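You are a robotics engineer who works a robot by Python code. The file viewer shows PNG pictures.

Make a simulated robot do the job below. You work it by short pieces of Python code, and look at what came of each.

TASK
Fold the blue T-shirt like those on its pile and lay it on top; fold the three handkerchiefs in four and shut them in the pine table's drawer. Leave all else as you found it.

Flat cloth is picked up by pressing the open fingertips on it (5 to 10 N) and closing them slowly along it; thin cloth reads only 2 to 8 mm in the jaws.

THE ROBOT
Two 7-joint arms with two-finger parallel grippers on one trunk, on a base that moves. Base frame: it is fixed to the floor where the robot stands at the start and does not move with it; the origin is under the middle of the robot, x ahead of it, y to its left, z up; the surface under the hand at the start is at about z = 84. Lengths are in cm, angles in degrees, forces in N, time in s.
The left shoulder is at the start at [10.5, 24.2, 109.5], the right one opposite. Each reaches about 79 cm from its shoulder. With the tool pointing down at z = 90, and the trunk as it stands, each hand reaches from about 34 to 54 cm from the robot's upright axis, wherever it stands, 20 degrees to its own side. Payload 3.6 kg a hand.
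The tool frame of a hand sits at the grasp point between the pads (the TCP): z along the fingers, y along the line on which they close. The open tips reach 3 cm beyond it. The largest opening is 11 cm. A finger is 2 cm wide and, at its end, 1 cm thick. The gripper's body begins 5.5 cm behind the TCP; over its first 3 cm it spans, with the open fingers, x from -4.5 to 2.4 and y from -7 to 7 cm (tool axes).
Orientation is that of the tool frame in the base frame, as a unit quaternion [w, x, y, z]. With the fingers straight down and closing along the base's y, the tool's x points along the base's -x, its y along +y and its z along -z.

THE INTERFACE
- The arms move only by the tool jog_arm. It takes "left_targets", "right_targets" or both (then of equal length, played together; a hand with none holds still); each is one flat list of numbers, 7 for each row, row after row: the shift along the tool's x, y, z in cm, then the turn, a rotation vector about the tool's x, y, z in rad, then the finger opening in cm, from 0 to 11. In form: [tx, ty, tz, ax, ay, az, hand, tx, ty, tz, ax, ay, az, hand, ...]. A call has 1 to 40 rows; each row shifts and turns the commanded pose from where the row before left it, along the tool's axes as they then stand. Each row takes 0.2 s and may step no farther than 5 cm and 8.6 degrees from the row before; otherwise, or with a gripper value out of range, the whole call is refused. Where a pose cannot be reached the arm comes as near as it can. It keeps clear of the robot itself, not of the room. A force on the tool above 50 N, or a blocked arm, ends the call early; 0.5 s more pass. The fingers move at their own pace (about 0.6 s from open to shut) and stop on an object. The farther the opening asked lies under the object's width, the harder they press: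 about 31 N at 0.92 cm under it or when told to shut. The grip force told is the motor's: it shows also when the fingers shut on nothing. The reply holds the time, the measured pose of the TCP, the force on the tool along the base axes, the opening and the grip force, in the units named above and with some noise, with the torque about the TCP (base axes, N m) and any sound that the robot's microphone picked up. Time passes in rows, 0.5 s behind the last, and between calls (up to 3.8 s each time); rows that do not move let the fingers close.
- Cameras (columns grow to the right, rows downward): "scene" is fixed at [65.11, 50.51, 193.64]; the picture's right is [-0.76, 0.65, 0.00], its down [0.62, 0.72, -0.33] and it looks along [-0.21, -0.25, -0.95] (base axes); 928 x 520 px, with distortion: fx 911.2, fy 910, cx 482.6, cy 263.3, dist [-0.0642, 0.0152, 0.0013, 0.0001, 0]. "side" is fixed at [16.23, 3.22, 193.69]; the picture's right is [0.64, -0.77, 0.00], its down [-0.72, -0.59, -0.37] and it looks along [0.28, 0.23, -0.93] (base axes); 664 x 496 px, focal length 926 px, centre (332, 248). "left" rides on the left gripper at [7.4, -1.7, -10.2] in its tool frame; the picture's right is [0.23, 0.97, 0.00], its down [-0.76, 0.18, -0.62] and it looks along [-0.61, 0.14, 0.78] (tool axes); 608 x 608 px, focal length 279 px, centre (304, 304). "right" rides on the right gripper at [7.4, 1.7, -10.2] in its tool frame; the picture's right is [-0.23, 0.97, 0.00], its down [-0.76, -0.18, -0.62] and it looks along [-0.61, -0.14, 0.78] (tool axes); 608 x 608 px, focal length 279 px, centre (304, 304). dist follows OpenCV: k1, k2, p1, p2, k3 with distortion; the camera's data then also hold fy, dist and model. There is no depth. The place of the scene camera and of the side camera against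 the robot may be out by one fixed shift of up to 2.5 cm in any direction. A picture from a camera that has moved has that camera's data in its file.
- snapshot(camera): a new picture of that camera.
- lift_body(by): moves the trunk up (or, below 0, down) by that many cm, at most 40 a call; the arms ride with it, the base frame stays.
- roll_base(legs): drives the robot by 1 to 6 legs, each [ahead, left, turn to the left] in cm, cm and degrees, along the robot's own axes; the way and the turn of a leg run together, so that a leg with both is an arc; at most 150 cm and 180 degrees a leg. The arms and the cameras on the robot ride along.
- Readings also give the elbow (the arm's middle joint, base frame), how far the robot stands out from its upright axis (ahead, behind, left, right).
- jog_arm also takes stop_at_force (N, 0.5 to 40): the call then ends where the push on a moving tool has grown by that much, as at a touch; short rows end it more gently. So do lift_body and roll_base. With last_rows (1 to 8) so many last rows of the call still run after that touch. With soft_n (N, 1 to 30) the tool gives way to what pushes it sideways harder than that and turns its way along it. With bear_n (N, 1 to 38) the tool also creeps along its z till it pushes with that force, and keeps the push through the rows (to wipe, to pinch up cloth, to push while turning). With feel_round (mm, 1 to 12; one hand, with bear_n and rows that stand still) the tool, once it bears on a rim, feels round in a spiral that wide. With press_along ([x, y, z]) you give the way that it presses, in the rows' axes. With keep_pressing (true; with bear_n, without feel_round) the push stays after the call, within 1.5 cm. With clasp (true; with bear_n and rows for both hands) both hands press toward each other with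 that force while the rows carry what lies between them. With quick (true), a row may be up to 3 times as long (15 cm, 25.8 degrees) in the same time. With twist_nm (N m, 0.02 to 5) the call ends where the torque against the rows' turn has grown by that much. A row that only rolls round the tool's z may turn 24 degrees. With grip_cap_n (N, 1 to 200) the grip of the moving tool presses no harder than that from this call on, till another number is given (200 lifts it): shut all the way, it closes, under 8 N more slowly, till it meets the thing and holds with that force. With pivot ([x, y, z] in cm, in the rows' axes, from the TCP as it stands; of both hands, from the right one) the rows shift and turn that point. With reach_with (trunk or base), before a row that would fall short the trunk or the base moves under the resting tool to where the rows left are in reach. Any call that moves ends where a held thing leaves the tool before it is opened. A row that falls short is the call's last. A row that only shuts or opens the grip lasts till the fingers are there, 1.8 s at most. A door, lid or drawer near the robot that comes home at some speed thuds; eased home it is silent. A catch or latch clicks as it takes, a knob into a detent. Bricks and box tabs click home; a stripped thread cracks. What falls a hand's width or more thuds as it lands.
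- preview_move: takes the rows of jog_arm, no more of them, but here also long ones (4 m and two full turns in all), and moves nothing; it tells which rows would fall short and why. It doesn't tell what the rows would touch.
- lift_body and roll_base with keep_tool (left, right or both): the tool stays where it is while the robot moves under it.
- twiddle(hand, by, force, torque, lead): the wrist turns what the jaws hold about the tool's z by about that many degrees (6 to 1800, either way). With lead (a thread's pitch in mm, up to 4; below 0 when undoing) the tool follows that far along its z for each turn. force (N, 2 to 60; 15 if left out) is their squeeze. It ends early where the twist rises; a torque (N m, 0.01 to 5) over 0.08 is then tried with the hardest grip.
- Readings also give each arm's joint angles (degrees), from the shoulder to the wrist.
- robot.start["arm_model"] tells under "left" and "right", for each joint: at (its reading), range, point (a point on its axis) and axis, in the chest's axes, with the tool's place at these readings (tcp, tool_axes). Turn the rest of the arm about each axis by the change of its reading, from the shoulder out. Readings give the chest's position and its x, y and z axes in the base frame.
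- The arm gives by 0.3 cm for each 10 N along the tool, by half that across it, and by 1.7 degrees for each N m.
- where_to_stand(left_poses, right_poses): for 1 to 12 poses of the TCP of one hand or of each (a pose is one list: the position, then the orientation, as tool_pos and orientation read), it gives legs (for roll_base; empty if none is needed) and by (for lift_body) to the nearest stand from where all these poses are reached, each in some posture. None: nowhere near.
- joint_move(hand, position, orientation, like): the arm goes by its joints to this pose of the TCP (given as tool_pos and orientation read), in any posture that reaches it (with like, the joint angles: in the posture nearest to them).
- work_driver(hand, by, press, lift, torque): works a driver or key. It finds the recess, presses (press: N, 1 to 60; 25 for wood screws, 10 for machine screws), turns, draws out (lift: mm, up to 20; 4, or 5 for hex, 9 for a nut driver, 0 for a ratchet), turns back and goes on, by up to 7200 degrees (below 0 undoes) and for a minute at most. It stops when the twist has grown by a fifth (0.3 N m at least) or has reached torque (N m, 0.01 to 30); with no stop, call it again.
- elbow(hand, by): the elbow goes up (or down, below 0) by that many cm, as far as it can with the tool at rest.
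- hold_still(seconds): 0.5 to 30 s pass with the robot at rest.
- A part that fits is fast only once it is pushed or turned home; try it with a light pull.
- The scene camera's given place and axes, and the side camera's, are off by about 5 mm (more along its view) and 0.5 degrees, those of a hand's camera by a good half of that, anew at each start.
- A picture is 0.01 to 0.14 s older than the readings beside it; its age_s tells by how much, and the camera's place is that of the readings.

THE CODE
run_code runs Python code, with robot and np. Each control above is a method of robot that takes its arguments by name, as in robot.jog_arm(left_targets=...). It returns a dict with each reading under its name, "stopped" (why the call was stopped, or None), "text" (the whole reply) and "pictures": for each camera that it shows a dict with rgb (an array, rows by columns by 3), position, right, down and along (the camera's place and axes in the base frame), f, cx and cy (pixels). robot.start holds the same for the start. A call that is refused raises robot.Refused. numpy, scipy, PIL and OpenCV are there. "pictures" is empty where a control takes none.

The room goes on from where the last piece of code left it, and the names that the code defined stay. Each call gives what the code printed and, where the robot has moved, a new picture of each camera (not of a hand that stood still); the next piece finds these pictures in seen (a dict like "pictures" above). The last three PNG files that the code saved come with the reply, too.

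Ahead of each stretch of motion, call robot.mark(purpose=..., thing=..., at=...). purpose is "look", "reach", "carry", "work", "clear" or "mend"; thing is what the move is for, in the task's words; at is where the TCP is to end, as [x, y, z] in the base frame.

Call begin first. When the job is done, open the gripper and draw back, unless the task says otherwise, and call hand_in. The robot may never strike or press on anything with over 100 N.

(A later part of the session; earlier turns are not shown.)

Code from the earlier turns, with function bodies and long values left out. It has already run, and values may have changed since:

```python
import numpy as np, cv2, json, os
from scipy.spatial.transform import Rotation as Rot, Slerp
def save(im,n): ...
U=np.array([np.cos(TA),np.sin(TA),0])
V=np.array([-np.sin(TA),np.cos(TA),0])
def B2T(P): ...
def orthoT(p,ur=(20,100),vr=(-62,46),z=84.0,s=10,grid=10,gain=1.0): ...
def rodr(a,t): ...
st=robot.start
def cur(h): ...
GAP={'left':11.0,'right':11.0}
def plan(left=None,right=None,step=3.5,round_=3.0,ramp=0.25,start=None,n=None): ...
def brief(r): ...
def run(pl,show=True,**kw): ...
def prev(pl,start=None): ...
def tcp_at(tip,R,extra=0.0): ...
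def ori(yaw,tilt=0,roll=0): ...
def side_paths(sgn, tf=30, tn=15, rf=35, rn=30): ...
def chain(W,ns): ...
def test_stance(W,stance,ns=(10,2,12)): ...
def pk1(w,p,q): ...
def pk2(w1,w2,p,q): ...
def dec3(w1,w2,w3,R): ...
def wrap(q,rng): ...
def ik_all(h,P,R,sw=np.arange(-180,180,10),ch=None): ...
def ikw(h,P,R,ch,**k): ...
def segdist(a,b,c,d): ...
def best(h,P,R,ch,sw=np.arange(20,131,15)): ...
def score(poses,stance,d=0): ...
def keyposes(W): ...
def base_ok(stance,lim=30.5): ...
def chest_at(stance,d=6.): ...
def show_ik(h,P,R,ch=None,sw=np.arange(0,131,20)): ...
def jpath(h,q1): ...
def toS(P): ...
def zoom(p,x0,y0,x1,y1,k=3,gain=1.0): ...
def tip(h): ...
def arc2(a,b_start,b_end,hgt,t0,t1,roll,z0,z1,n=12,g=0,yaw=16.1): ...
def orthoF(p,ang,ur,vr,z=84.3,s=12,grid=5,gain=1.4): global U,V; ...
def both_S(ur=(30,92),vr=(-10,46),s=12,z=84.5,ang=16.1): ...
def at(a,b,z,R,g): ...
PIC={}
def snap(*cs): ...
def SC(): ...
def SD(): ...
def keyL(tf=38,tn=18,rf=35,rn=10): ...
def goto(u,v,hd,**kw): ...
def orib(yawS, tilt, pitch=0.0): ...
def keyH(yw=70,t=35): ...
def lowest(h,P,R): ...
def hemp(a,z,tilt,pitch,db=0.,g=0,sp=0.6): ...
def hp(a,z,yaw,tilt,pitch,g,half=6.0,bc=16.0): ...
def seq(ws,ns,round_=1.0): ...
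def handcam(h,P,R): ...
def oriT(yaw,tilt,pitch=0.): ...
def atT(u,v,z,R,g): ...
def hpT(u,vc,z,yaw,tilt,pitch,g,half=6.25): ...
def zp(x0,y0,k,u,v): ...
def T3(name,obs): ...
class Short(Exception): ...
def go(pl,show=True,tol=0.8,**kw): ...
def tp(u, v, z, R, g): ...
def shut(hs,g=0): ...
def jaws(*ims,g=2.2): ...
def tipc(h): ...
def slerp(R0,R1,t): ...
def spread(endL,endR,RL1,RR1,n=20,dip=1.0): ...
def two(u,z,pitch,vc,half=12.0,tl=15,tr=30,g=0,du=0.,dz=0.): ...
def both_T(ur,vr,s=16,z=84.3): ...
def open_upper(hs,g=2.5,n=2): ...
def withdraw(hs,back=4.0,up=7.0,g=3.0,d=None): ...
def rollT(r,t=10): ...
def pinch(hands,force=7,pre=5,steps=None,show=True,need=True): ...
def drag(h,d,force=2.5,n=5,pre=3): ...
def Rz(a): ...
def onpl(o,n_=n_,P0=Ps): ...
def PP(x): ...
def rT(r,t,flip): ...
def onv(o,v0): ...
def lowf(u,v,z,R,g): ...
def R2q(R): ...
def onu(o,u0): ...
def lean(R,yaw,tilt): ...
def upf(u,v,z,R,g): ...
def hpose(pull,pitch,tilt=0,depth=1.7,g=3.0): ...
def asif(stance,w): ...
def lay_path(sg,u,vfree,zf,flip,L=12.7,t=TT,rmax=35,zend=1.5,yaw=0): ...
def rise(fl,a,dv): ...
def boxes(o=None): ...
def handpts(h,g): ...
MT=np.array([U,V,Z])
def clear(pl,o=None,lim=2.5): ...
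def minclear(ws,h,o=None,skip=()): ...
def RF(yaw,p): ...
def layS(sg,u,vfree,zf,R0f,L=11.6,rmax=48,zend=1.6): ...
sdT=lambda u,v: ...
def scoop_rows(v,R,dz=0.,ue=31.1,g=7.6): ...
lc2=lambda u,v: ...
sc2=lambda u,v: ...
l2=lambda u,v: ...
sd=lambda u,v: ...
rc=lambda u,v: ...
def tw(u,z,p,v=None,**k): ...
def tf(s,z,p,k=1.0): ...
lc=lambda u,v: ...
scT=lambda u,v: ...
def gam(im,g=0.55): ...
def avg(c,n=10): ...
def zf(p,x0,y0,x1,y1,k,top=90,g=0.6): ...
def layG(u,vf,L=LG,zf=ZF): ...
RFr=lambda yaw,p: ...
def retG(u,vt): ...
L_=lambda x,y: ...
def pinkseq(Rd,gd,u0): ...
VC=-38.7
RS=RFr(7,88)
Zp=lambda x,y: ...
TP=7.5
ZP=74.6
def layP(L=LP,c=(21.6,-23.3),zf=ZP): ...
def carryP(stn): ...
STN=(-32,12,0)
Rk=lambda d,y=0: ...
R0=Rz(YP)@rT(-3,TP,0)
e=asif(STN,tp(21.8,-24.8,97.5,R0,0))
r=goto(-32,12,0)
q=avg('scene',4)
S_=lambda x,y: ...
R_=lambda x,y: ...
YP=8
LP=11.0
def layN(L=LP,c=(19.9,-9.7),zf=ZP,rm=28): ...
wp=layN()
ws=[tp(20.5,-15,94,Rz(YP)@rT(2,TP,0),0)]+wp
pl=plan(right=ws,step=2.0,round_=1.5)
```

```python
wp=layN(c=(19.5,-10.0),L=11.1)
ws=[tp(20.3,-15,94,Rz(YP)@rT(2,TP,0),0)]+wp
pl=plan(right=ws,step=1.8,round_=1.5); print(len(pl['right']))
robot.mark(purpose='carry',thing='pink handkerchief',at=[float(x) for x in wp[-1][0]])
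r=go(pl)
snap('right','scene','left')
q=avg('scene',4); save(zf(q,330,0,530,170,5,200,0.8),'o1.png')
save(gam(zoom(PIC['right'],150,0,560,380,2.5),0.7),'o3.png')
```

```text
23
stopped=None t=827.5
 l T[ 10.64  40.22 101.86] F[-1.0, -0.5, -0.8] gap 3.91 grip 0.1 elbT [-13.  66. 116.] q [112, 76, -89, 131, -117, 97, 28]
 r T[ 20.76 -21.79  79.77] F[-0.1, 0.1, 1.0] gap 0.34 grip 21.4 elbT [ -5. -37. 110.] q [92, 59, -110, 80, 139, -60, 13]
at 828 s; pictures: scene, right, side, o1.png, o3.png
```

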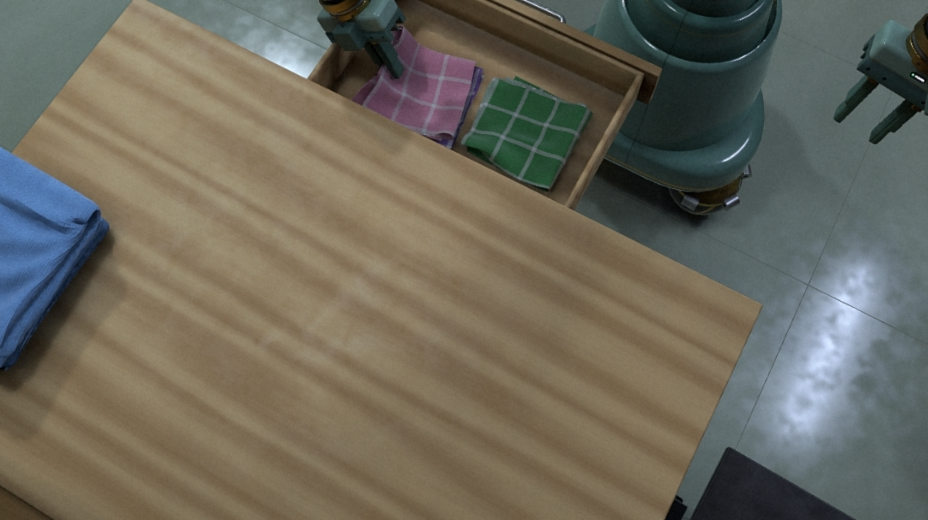

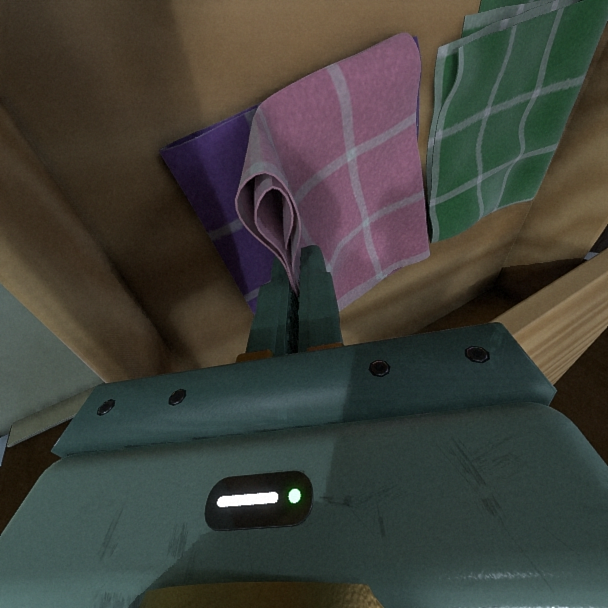

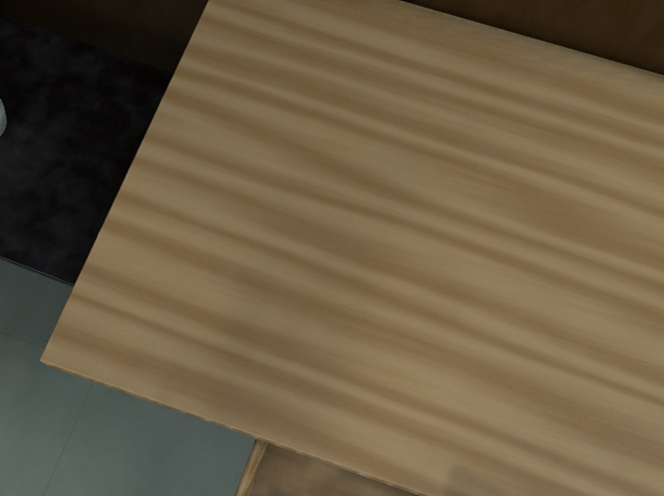

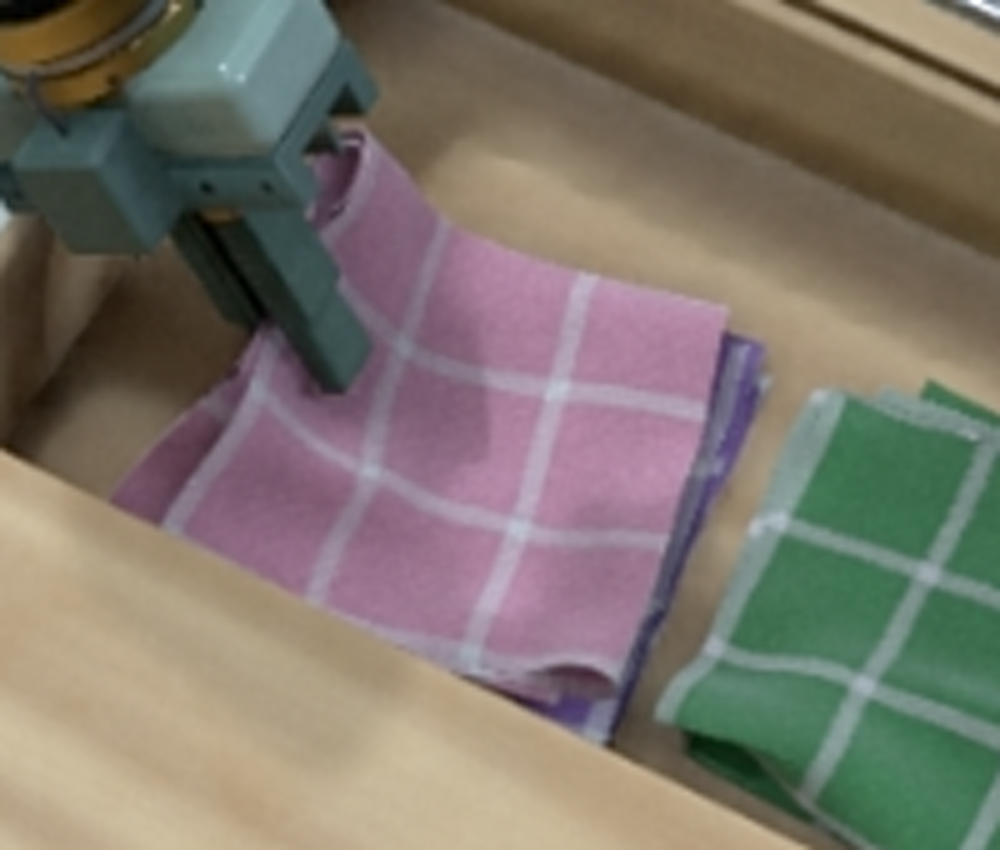

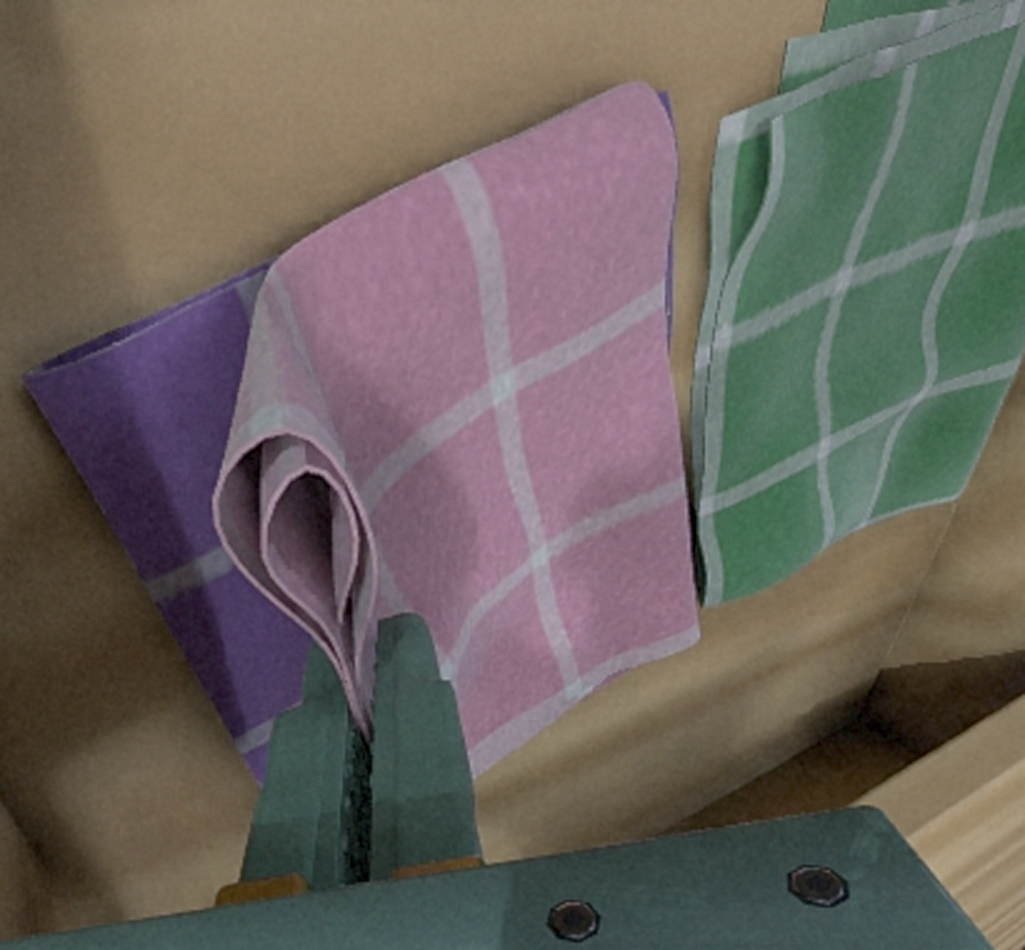

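```python
p0=open_upper(['right'],2.5,2)
P1,R1,_=p0['right'][-1]; t1=B2T(P1+3*R1[:,2]); print(t1)
Rr=lambda r: Rz(YP)@rT(r,TP,0)
ws=[tp(t1[0]+0.3,t1[1]-2.2,t1[2]+0.15,Rr(26),2.5),tp(t1[0]+0.55,t1[1]-4.2,t1[2]+0.7,Rr(20),2.5),tp(t1[0]+0.3,t1[1]-4.8,t1[2]+3.5,Rr(15),2.5),tp(t1[0]-0.5,t1[1]-4.0,t1[2]+9,Rr(10),2.5)]
p1=plan(right=ws,step=2.0,round_=1.0,start={'right':p0['right'][-1]})
pl={'right':p0['right']+[p0['right'][-1]]+p1['right']}
print(len(pl['right']),prev(pl)); clear(pl,lim=4)
```

```text
[ 20.83225236 -19.48056794  77.61502668]
11 every row is in reach
right {('fing', 'rwall'): (1.0, 5), ('fing', 'floor'): (2.1, 1), ('body', 'rwall'): (1.4, 2)}
at 828 s; pictures: scene, side
```

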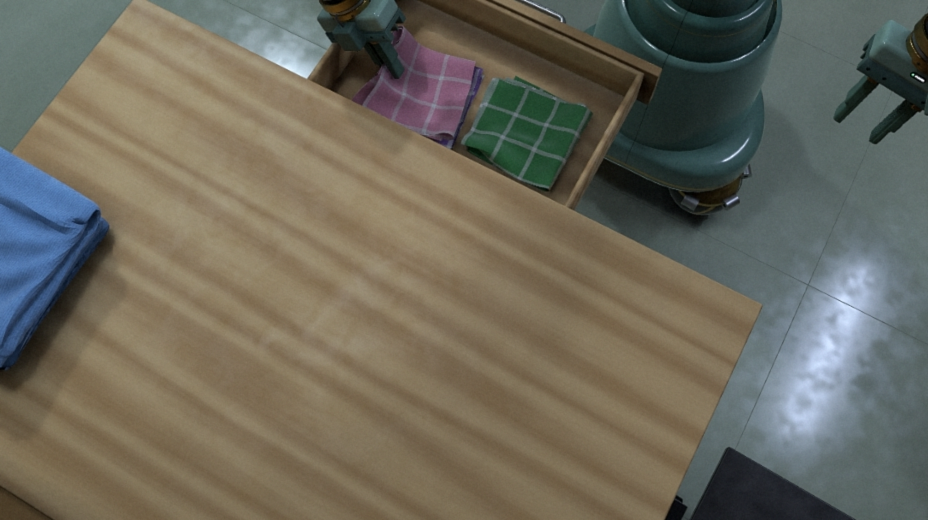

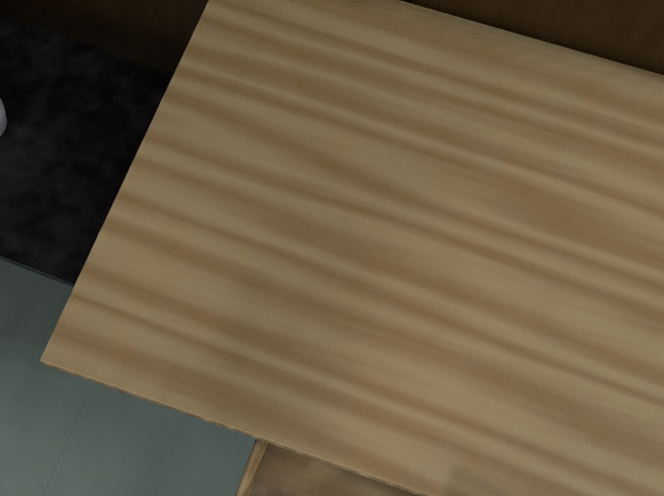

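```python
robot.mark(purpose='clear',thing='pink handkerchief',at=[float(x) for x in ws[-1][0]])
r=go(pl)
snap('right','scene','left')
q=avg('scene',4); save(zf(q,330,0,630,210,3.5,200,0.8),'o1.png')
save(gam(zoom(PIC['right'],150,0,608,380,2.2),0.7),'o3.png')
save(np.hstack([orthoT(SC(),(8,34),(-30,12),74.9,15,5,1.4),orthoT(PIC['right'],(8,34),(-30,12),74.9,15,5,1.4)]),'o2.png')
```

```text
stopped=None t=830.3
 l T[ 10.64  40.24 101.82] F[-1.0, -0.4, -0.8] gap 3.91 grip 0.1 elbT [-13.  66. 116.] q [112, 76, -89, 131, -117, 96, 28]
 r T[ 20.03 -24.07  89.56] F[0.1, -0.2, 0.1] gap 2.53 grip 0.0 elbT [ -7. -39. 116.] q [114, 64, -117, 96, 122, -74, 41]
at 830 s; pictures: scene, right, side, o1.png, o3.png, o2.png
```

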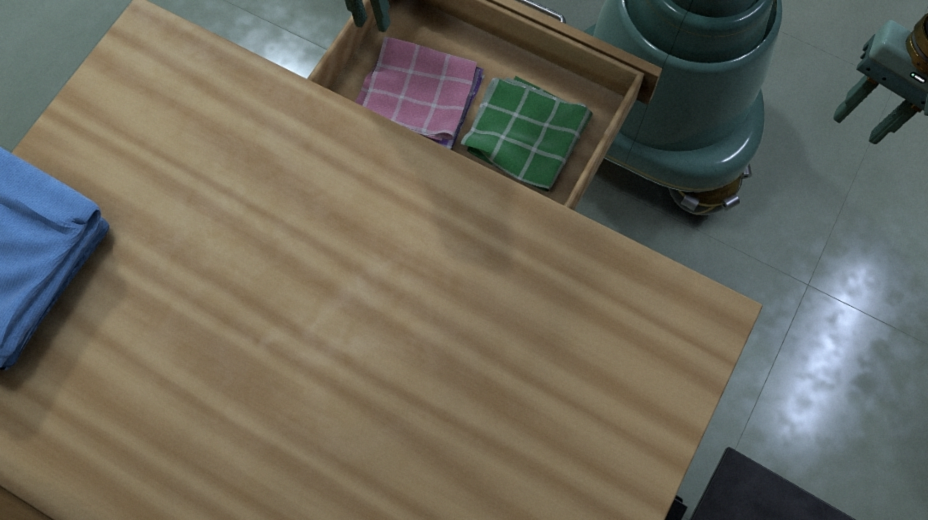

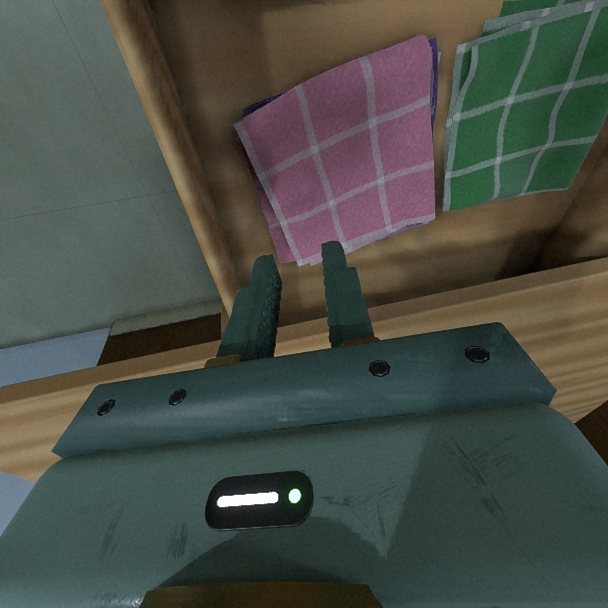

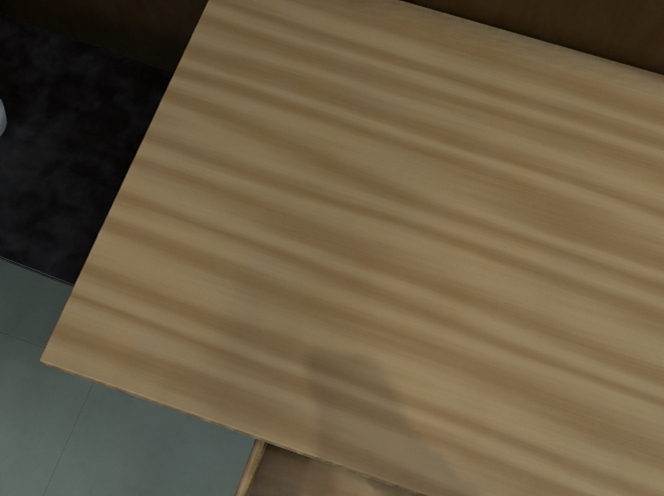

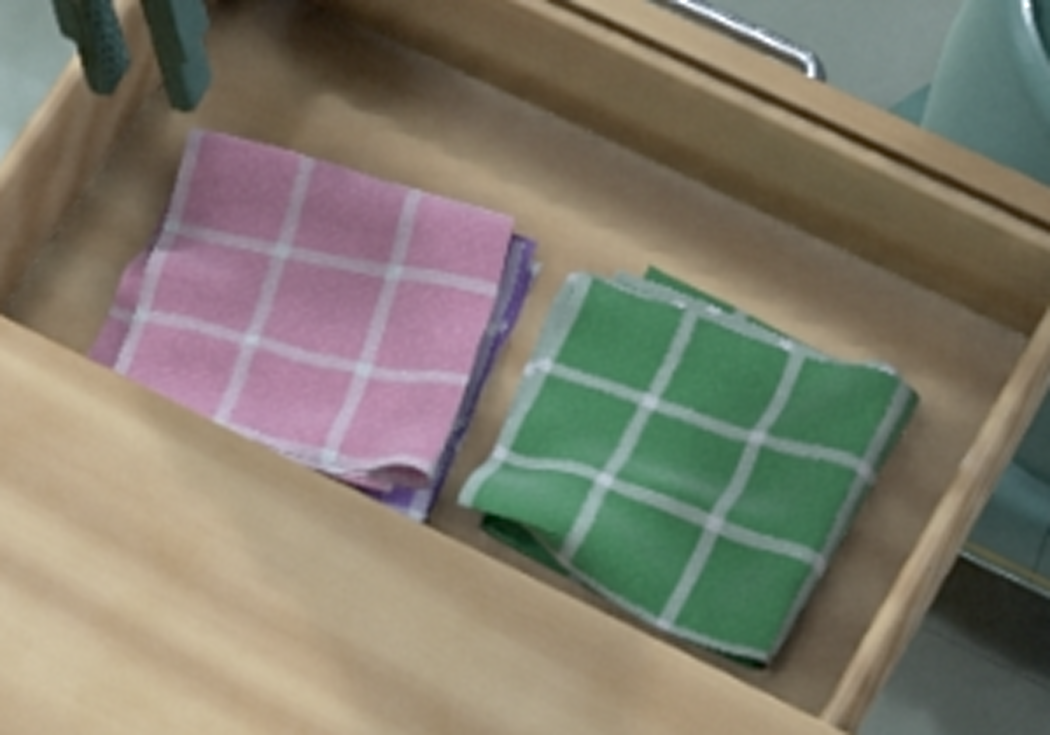

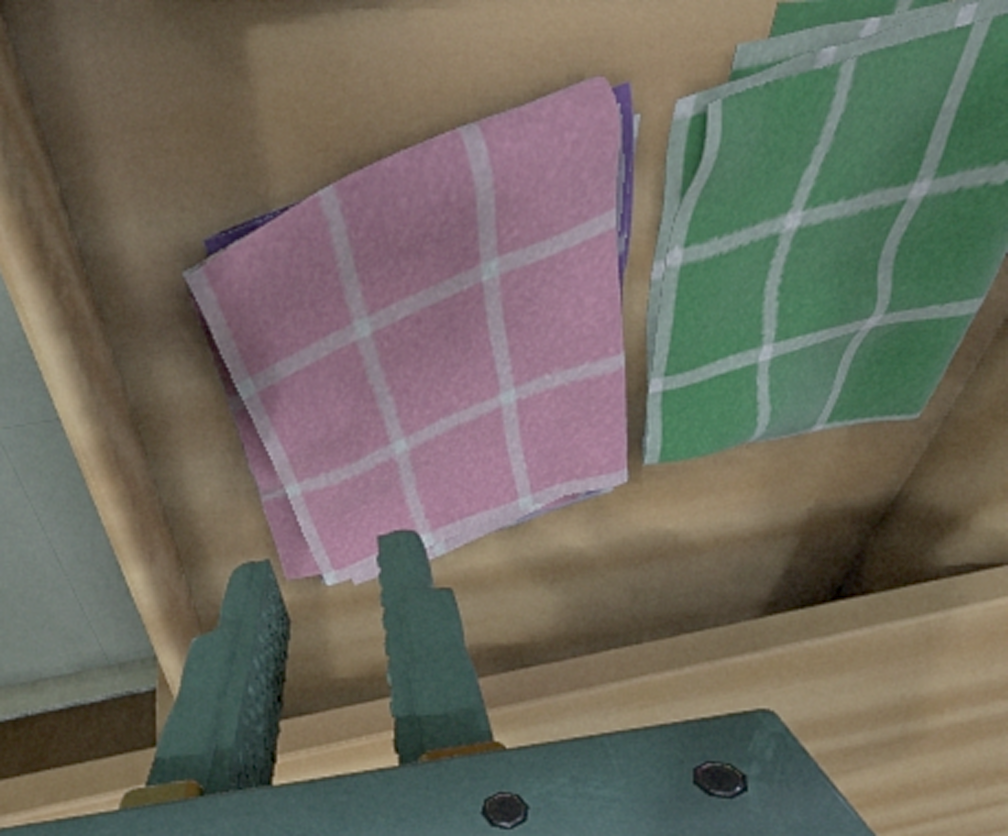

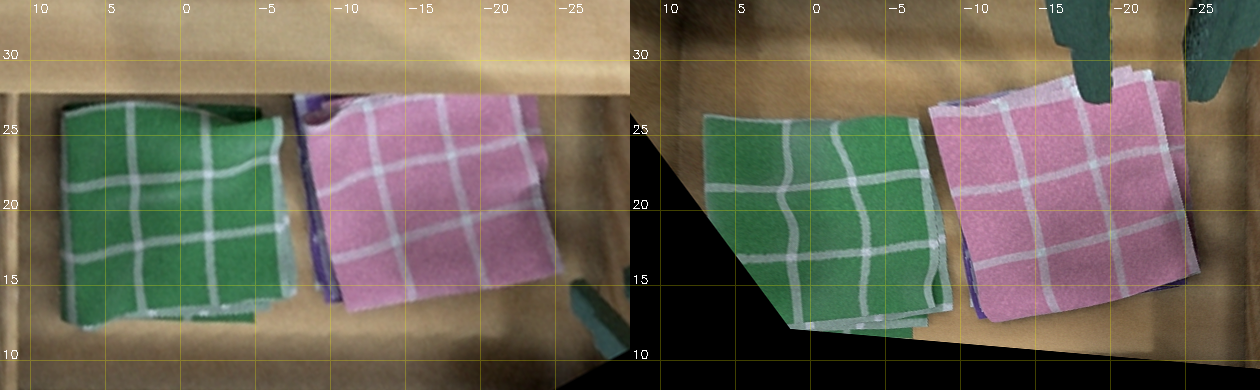

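```python
def pushR(t,r=0): return rT(r,t,0)
def pf(uf,z,R,v=-8.6,g=0.):   # front edge of the fingertips at u=uf
    off=(R@np.array([-1.0,0,0]))@MT.T
    return tp(uf-off[0],v,z,R,g)
for t0,r0 in [(3,0),(3,15),(8,15),(8,25)]:
    ws=[tp(12,-17,86.5,pushR(t0+2,10),1.5),pf(3.2,85,pushR(t0,r0),v=-10,g=0.6),pf(2.9,79.0,pushR(t0,r0)),pf(6,79.0,pushR(t0+2,r0)),pf(18,79.0,pushR(18,r0*0.5)),pf(31.0,79.0,pushR(26,0))]
    pl=plan(right=ws,round_=1.0)
    print(t0,r0,[score([{'right':w[:2]}],(-32,12,0))[0] for w in ws],prev(pl))
clear({'right':ws[:3]},lim=3); clear({'right':ws[-1:]},o=0,lim=4)
print(B2T(st['chest position']))
```

```text
3 0 [np.float64(18.7), -1, -1, np.float64(4.5), np.float64(20.1), np.float64(25.0)] every row is in reach
3 15 [np.float64(18.7), -1, np.float64(0.1), np.float64(4.7), np.float64(19.8), np.float64(25.0)] every row is in reach
8 15 [np.float64(14.6), -1, -1, np.float64(1.2), np.float64(19.8), np.float64(25.0)] every row is in reach
8 25 [np.float64(14.6), -1, -1, np.float64(3.4), np.float64(20.0), np.float64(25.0)] every row is in reach
right {('fing', 'panel'): (0.8, 2), ('fing', 'front'): (2.8, 2), ('fing', 'bar'): (1.4, 2)}
right {('fing', 'panel'): (0.2, 0), ('fing', 'front'): (2.2, 0), ('fing', 'slab'): (0.9, 0), ('fing', 'bar'): (1.5, 0)}
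[-25.10336009  12.0604068  114.2       ]
at 830 s; pictures: scene, side
```

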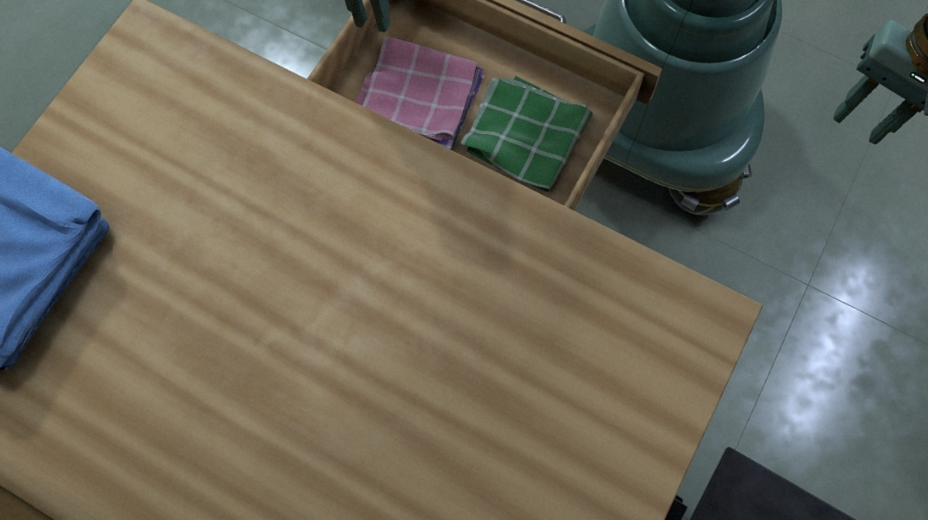

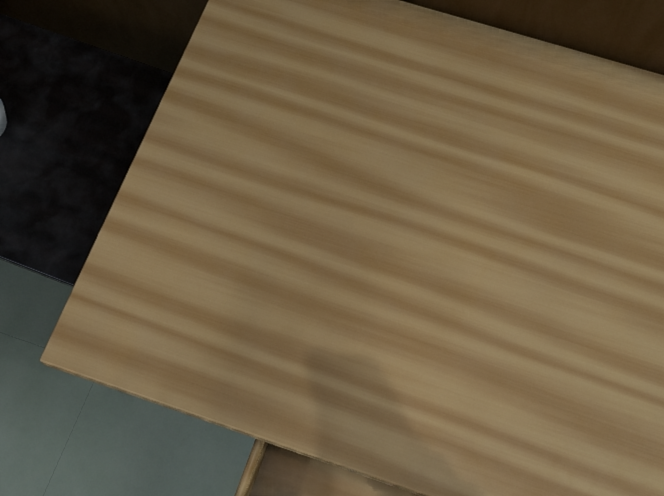

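```python
VP=-18.6
for t0,r0 in [(5,15),(8,22),(10,28)]:
    ws=[tp(11,-21,86,pushR(t0,r0*0.8),1.2),pf(3.0,84.6,pushR(t0,r0),v=VP-0.7,g=0.4),pf(2.5,81.5,pushR(t0,r0),v=VP),pf(2.7,78.6,pushR(t0,r0),v=VP),pf(6,78.6,pushR(t0+2,r0),v=VP),pf(18,78.6,pushR(18,r0),v=VP),pf(31.0,78.6,pushR(26,r0),v=VP)]
    pl=plan(right=ws,round_=1.0)
    print(t0,r0,[score([{'right':w[:2]}],(-32,12,0))[0] for w in ws],prev(pl))
    clear(plan(right=ws[:4],round_=1.0,step=1),lim=3); clear({'right':ws[-1:]},o=0,lim=4)
p=PIC['left']; 
save(orthoT(SC(),(-4,14),(-34,18),81.2,18,5,1.4),'o1.png')
```

```text
5 15 [np.float64(20.3), np.float64(2.6), np.float64(2.3), np.float64(4.6), np.float64(9.2), np.float64(25.1), np.float64(39.1)] every row is in reach
right {('fing', 'panel'): (1.0, 26), ('fing', 'front'): (3.0, 26), ('fing', 'bar'): (2.9, 26), ('fing', 'p1'): (2.9, 26)}
right {('fing', 'panel'): (0.2, 0), ('fing', 'front'): (2.2, 0), ('fing', 'slab'): (1.0, 0), ('fing', 'bar'): (2.6, 0), ('fing', 'p1'): (2.6, 0), ('body', 'slab'): (2.2, 0)}
8 22 [np.float64(20.0), np.float64(3.8), np.float64(3.7), np.float64(6.2), np.float64(10.4), np.float64(26.5), np.float64(39.2)] every row is in reach
right {('fing', 'panel'): (1.0, 24), ('fing', 'bar'): (2.9, 26), ('fing', 'p1'): (2.9, 26)}
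right {('fing', 'panel'): (0.2, 0), ('fing', 'front'): (2.2, 0), ('fing', 'slab'): (0.9, 0), ('fing', 'bar'): (2.7, 0), ('fing', 'p1'): (2.7, 0), ('body', 'panel'): (3.8, 0), ('body', 'slab'): (1.1, 0)}
10 28 [np.float64(20.5), np.float64(5.7), np.float64(5.7), np.float64(8.4), np.float64(12.4), np.float64(27.2), np.float64(39.8)] every row is in reach
right {('fing', 'panel'): (1.0, 27), ('body', 'panel'): (2.2, 27), ('fing', 'front'): (3.0, 27), ('fing', 'bar'): (3.0, 27), ('fing', 'p1'): (3.0, 27)}
right {('fing', 'panel'): (0.2, 0), ('fing', 'front'): (2.2, 0), ('fing', 'slab'): (0.9, 0), ('fing', 'bar'): (2.8, 0), ('fing', 'p1'): (2.7, 0), ('body', 'panel'): (2.7, 0), ('body', 'slab'): (0.6, 0)}
at 830 s; pictures: scene, side, o1.png
```

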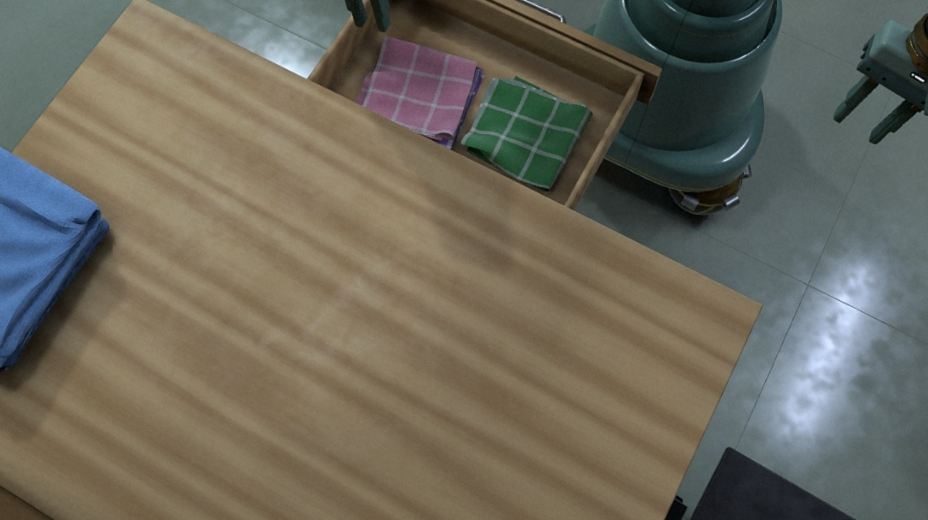

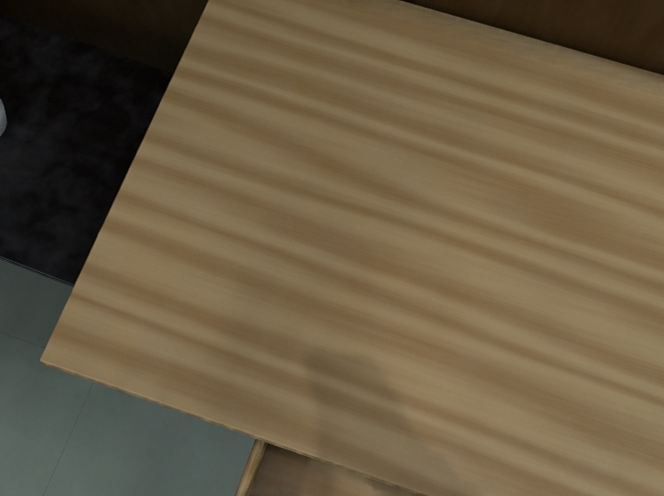

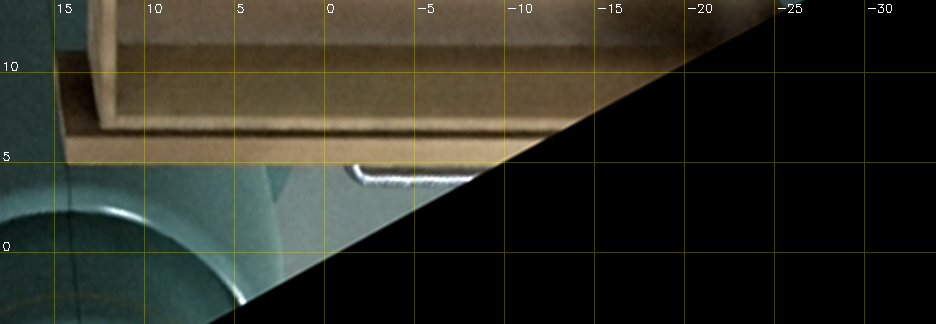

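```python
t0,r0=8,22
ws=[tp(11,-21,86.2,pushR(t0,r0*0.8),1.4),pf(2.8,84.8,pushR(t0,r0),v=VP-0.7,g=0.6),pf(2.3,81.5,pushR(t0,r0),v=VP,g=0.6),pf(2.8,78.9,pushR(t0,r0),v=VP,g=0.6)]
pl=plan(right=ws,round_=1.5,step=2.8); print(len(pl['right'])); clear(pl,lim=3)
robot.mark(purpose='reach',thing="pine table's drawer",at=[float(x) for x in ws[-1][0]])
r=go(pl)
snap('right','scene')
```

```text
10
right {('fing', 'panel'): (0.9, 9), ('fing', 'front'): (2.9, 9), ('fing', 'bar'): (3.0, 9), ('fing', 'p1'): (3.0, 9)}
stopped=None t=832.6
 l T[ 10.64  40.23 101.83] F[-1.0, -0.4, -0.7] gap 3.91 grip 0.0 elbT [-13.  66. 116.] q [112, 76, -89, 131, -117, 96, 28]
 r T[  1.38 -19.66  81.6 ] F[0.0, -0.2, 0.5] gap 0.80 grip 0.0 elbT [-21. -43. 112.] q [101, 90, -124, 131, 93, -52, 53]
at 833 s; pictures: scene, right, side
```

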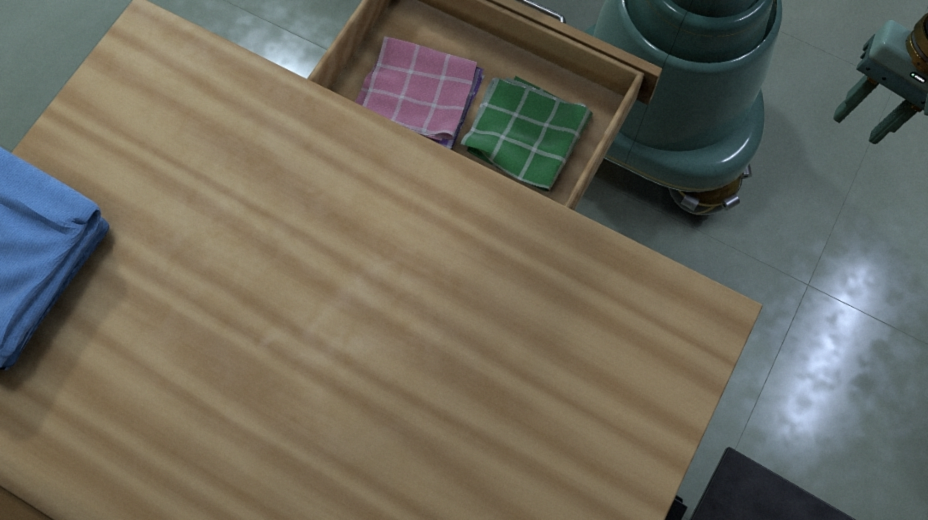

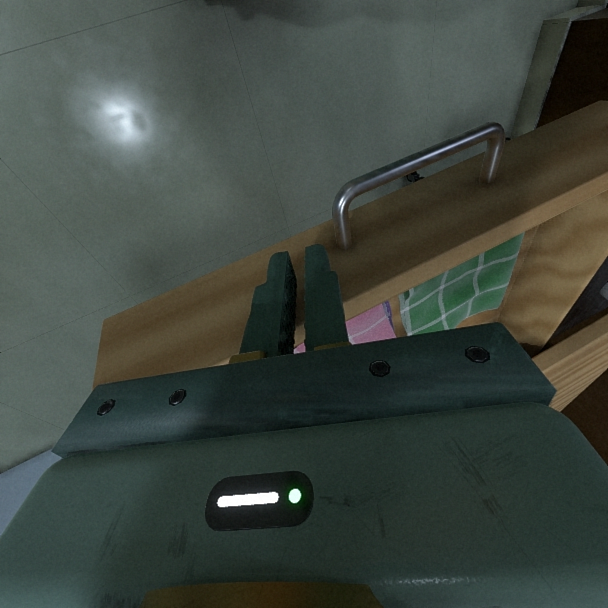

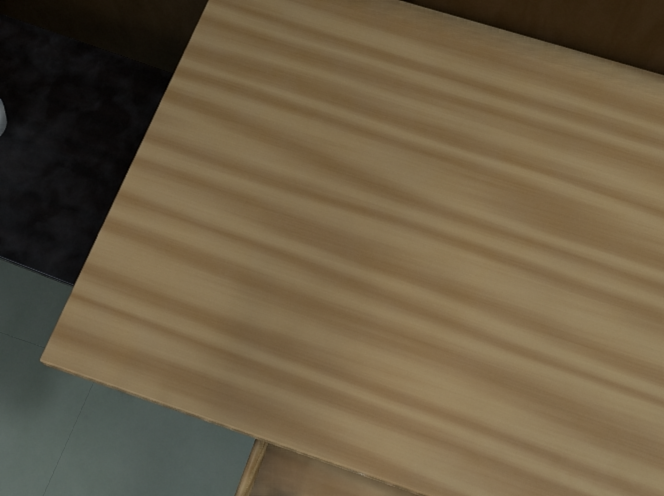

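```python
g=GAP['right']
def pushw(uf):
    a=np.clip((uf-4)/(26-4),0,1)
    return pf(uf,78.9,pushR(8+18*a,22-17*a),v=VP,g=g)
us=np.cumsum([2.8,0.5,0.5,0.6,0.9,1.3]+[1.7]*11+[1.3,1.0,0.7,0.4])[1:]
print(us.round(1))
ws=[pushw(u) for u in us]
clear({'right':ws[-1:]},o=2.5,lim=4); clear({'right':[pushw(31.2)]},o=0,lim=4)
robot.mark(purpose='work',thing="pine table's drawer",at=[float(x) for x in pushw(31.0)[0]])
r=go({'right':ws})
print(r['text'][:400])
snap('right','scene')
```

```text
[ 3.3  3.8  4.4  5.3  6.6  8.3 10.  11.7 13.4 15.1 16.8 18.5 20.2 21.9
 23.6 25.3 26.6 27.6 28.3 28.7]
right {('fing', 'panel'): (0.0, 0), ('fing', 'front'): (2.0, 0), ('fing', 'slab'): (3.0, 0), ('fing', 'bar'): (2.6, 0), ('fing', 'p1'): (2.5, 0)}
right {('fing', 'panel'): (-0.0, 0), ('fing', 'front'): (2.0, 0), ('fing', 'slab'): (0.7, 0), ('fing', 'bar'): (2.6, 0), ('fing', 'p1'): (2.5, 0), ('body', 'slab'): (3.9, 0)}
stopped=None t=836.9
 l T[ 10.58  40.21 101.86] F[-0.9, -0.3, -0.9] gap 3.91 grip 0.0 elbT [-13.  66. 116.] q [112, 76, -89, 131, -117, 97, 28]
 r T[ 26.01 -19.04  81.36] F[-11.8, -5.5, -5.2] gap 0.81 grip 0.4 elbT [ -3. -36. 112.] q [99, 53, -115, 95, 79, -50, 70]
clock: 836.9
left_tool_pos: [-4.39, 41.35, 101.86]
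left_orientation: [0.058, 0.97, 0.186, 0.146]
left_contact_force: [-0.9, -0.3, -0.9]
left_ft_torque: [0.0, -0.16, 0.02]
left_finger_gap: 3.91
left_grip_force: 0.0
left_joint angles: [112.5, 75.5, -89.3, 131.3, -116.8, 96.6, 28.4]
left_elbow: [-35.0, 56.9, 115.9]
right_tool_pos: [31.07, -8.56, 81.36]
right_orientation: [0.204, -0.164, 0.962, 0.081]
at 837 s; pictures: scene, right, side
```

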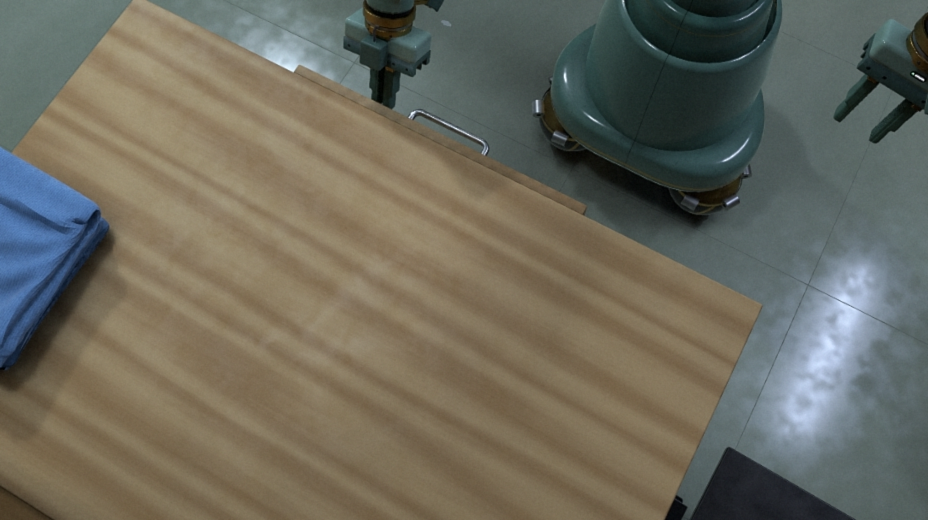

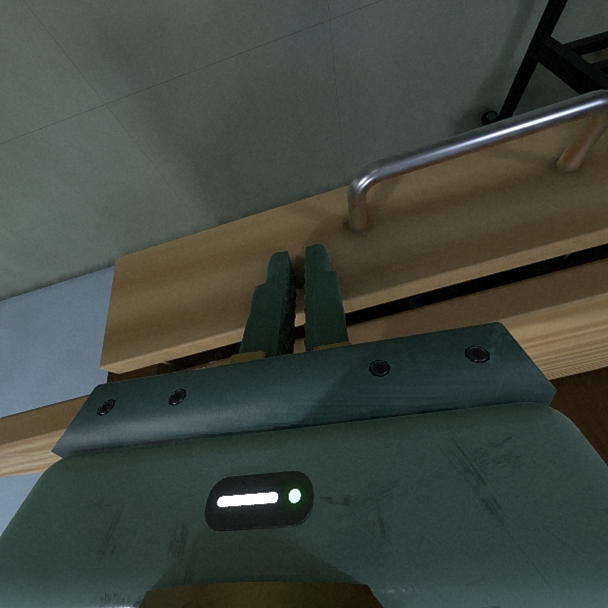

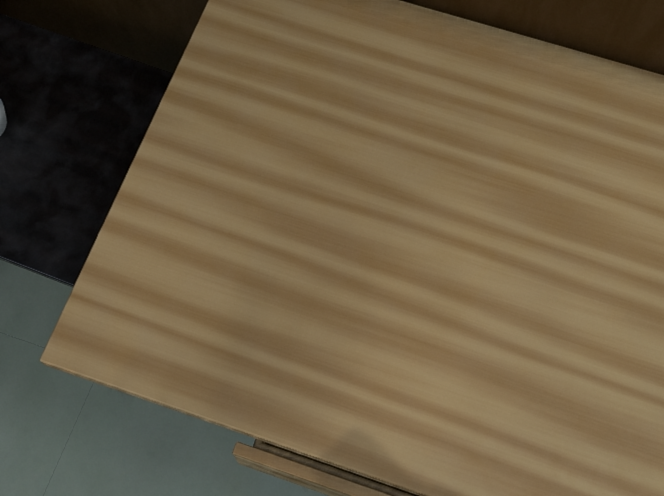

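```python
P,R=cur('right'); uf0=B2T(P+3*R[:,2]-R[:,0])[0]; print(uf0,B2T(tipc('right')))
ws=[pf(u,78.8,pushR(26+3*min(1,i/4),5),v=VP-0.1,g=g) for i,u in enumerate(np.arange(29.0,33.0,0.35))]
r=run({'right':ws},stop_at_force=9)
P,R=cur('right'); print('front edge u',B2T(P+3*R[:,2]-R[:,0]))
print([l for l in r['text'].split('\n') if 'sound' in l.lower() or 'click' in l.lower() or 'thud' in l.lower()], [k for k in r if 'sound' in k])
snap('right','scene','side')
save(gam(zoom(SC(),260,20,620,240,3),0.8),'o1.png')
```

```text
28.17526847637704 [ 27.26820854 -18.80051914  78.64891263]
stopped=stopped in row 10 (right hand): the force on the tool changed by as much as was asked; the commanded pose now lies on the row's line, as far along as the tool got t=839.5
 l T[ 10.59  40.25 101.83] F[-1.1, -0.6, -0.6] gap 3.91 grip 0.1 elbT [-13.  66. 116.] q [113, 76, -89, 131, -117, 97, 28]
 r T[ 28.9  -18.94  81.47] F[-4.5, -2.7, 2.0] gap 0.81 grip 0.2 elbT [ -1. -35. 111.] q [98, 50, -115, 90, 77, -47, 69]
front edge u [ 31.20734905 -18.76943394  79.31506451]
['heard: thud'] []
at 839 s; pictures: scene, right, side, o1.png
```

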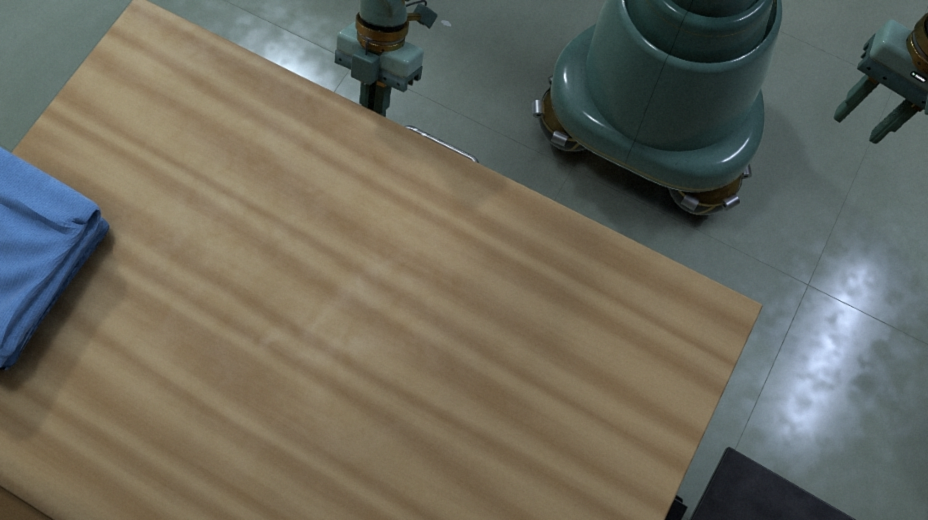

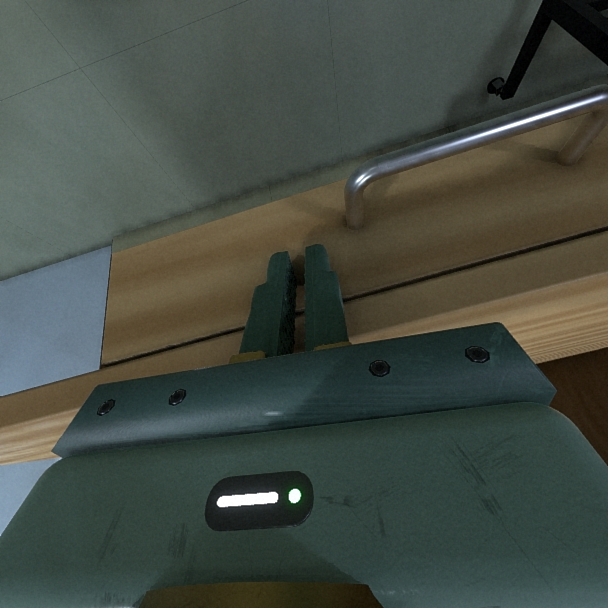

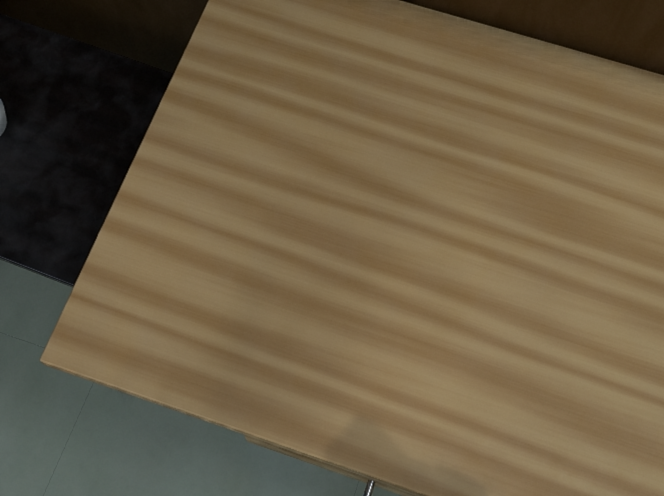

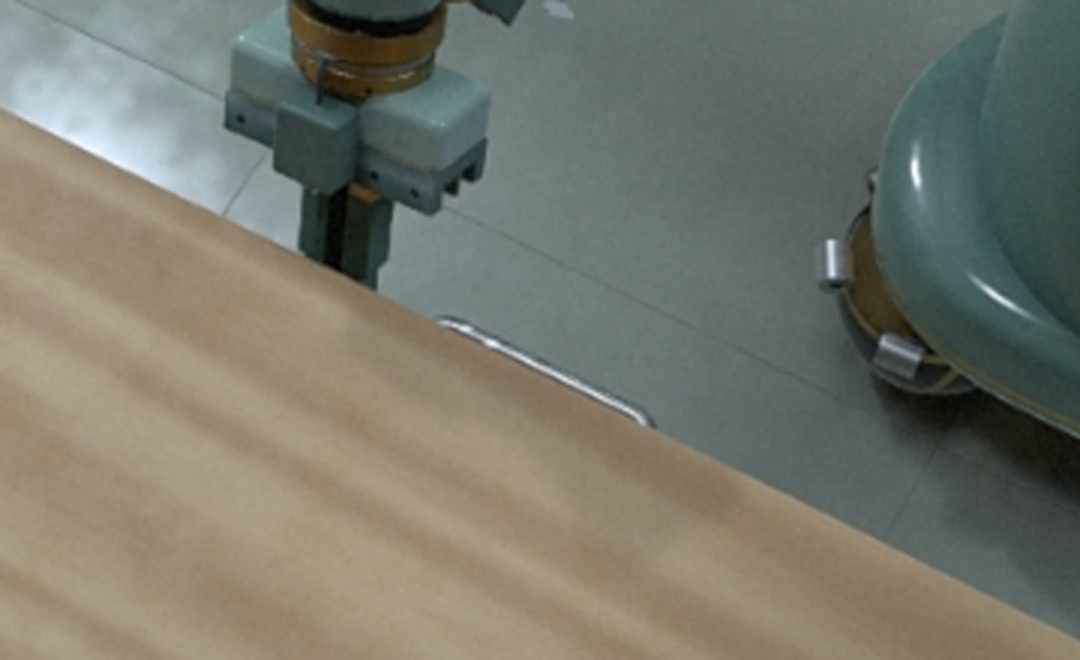

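```python
P,R=cur('right')
ws=[(P-U*3,R,2.5),tp(22,-22,86,pushR(22,8),6),tp(19,-27,94,pushR(18,10),8)]
pl=plan(right=ws,round_=2.0,step=3.2)
robot.mark(purpose='clear',thing="pine table's drawer",at=[float(x) for x in ws[-1][0]])
r=go(pl)
snap('right','scene','side','left')
s0=robot.start['pictures']; print(list(s0))
save(np.vstack([s0['scene']['rgb'],SC()['rgb']]),'o1.png')
save(np.hstack([s0['side']['rgb'],SD()['rgb']]),'o2.png')
save(np.vstack([gam(zoom(s0['scene'],340,90,560,200,4),0.8),gam(zoom(SC(),340,90,560,200,4),0.8)]),'o3.png')
```

```text
stopped=None t=841.4
 l T[ 10.65  40.25 101.79] F[-1.0, -0.4, -0.8] gap 3.91 grip 0.1 elbT [-13.  66. 116.] q [113, 76, -89, 131, -117, 97, 28]
 r T[ 18.19 -27.52  96.74] F[0.2, -0.2, -0.1] gap 7.99 grip 0.1 elbT [-14. -42. 116.] q [119, 78, -108, 108, 115, -79, 53]
['scene', 'right', 'left', 'side']
at 841 s; pictures: scene, right, side, o1.png, o2.png, o3.png
```

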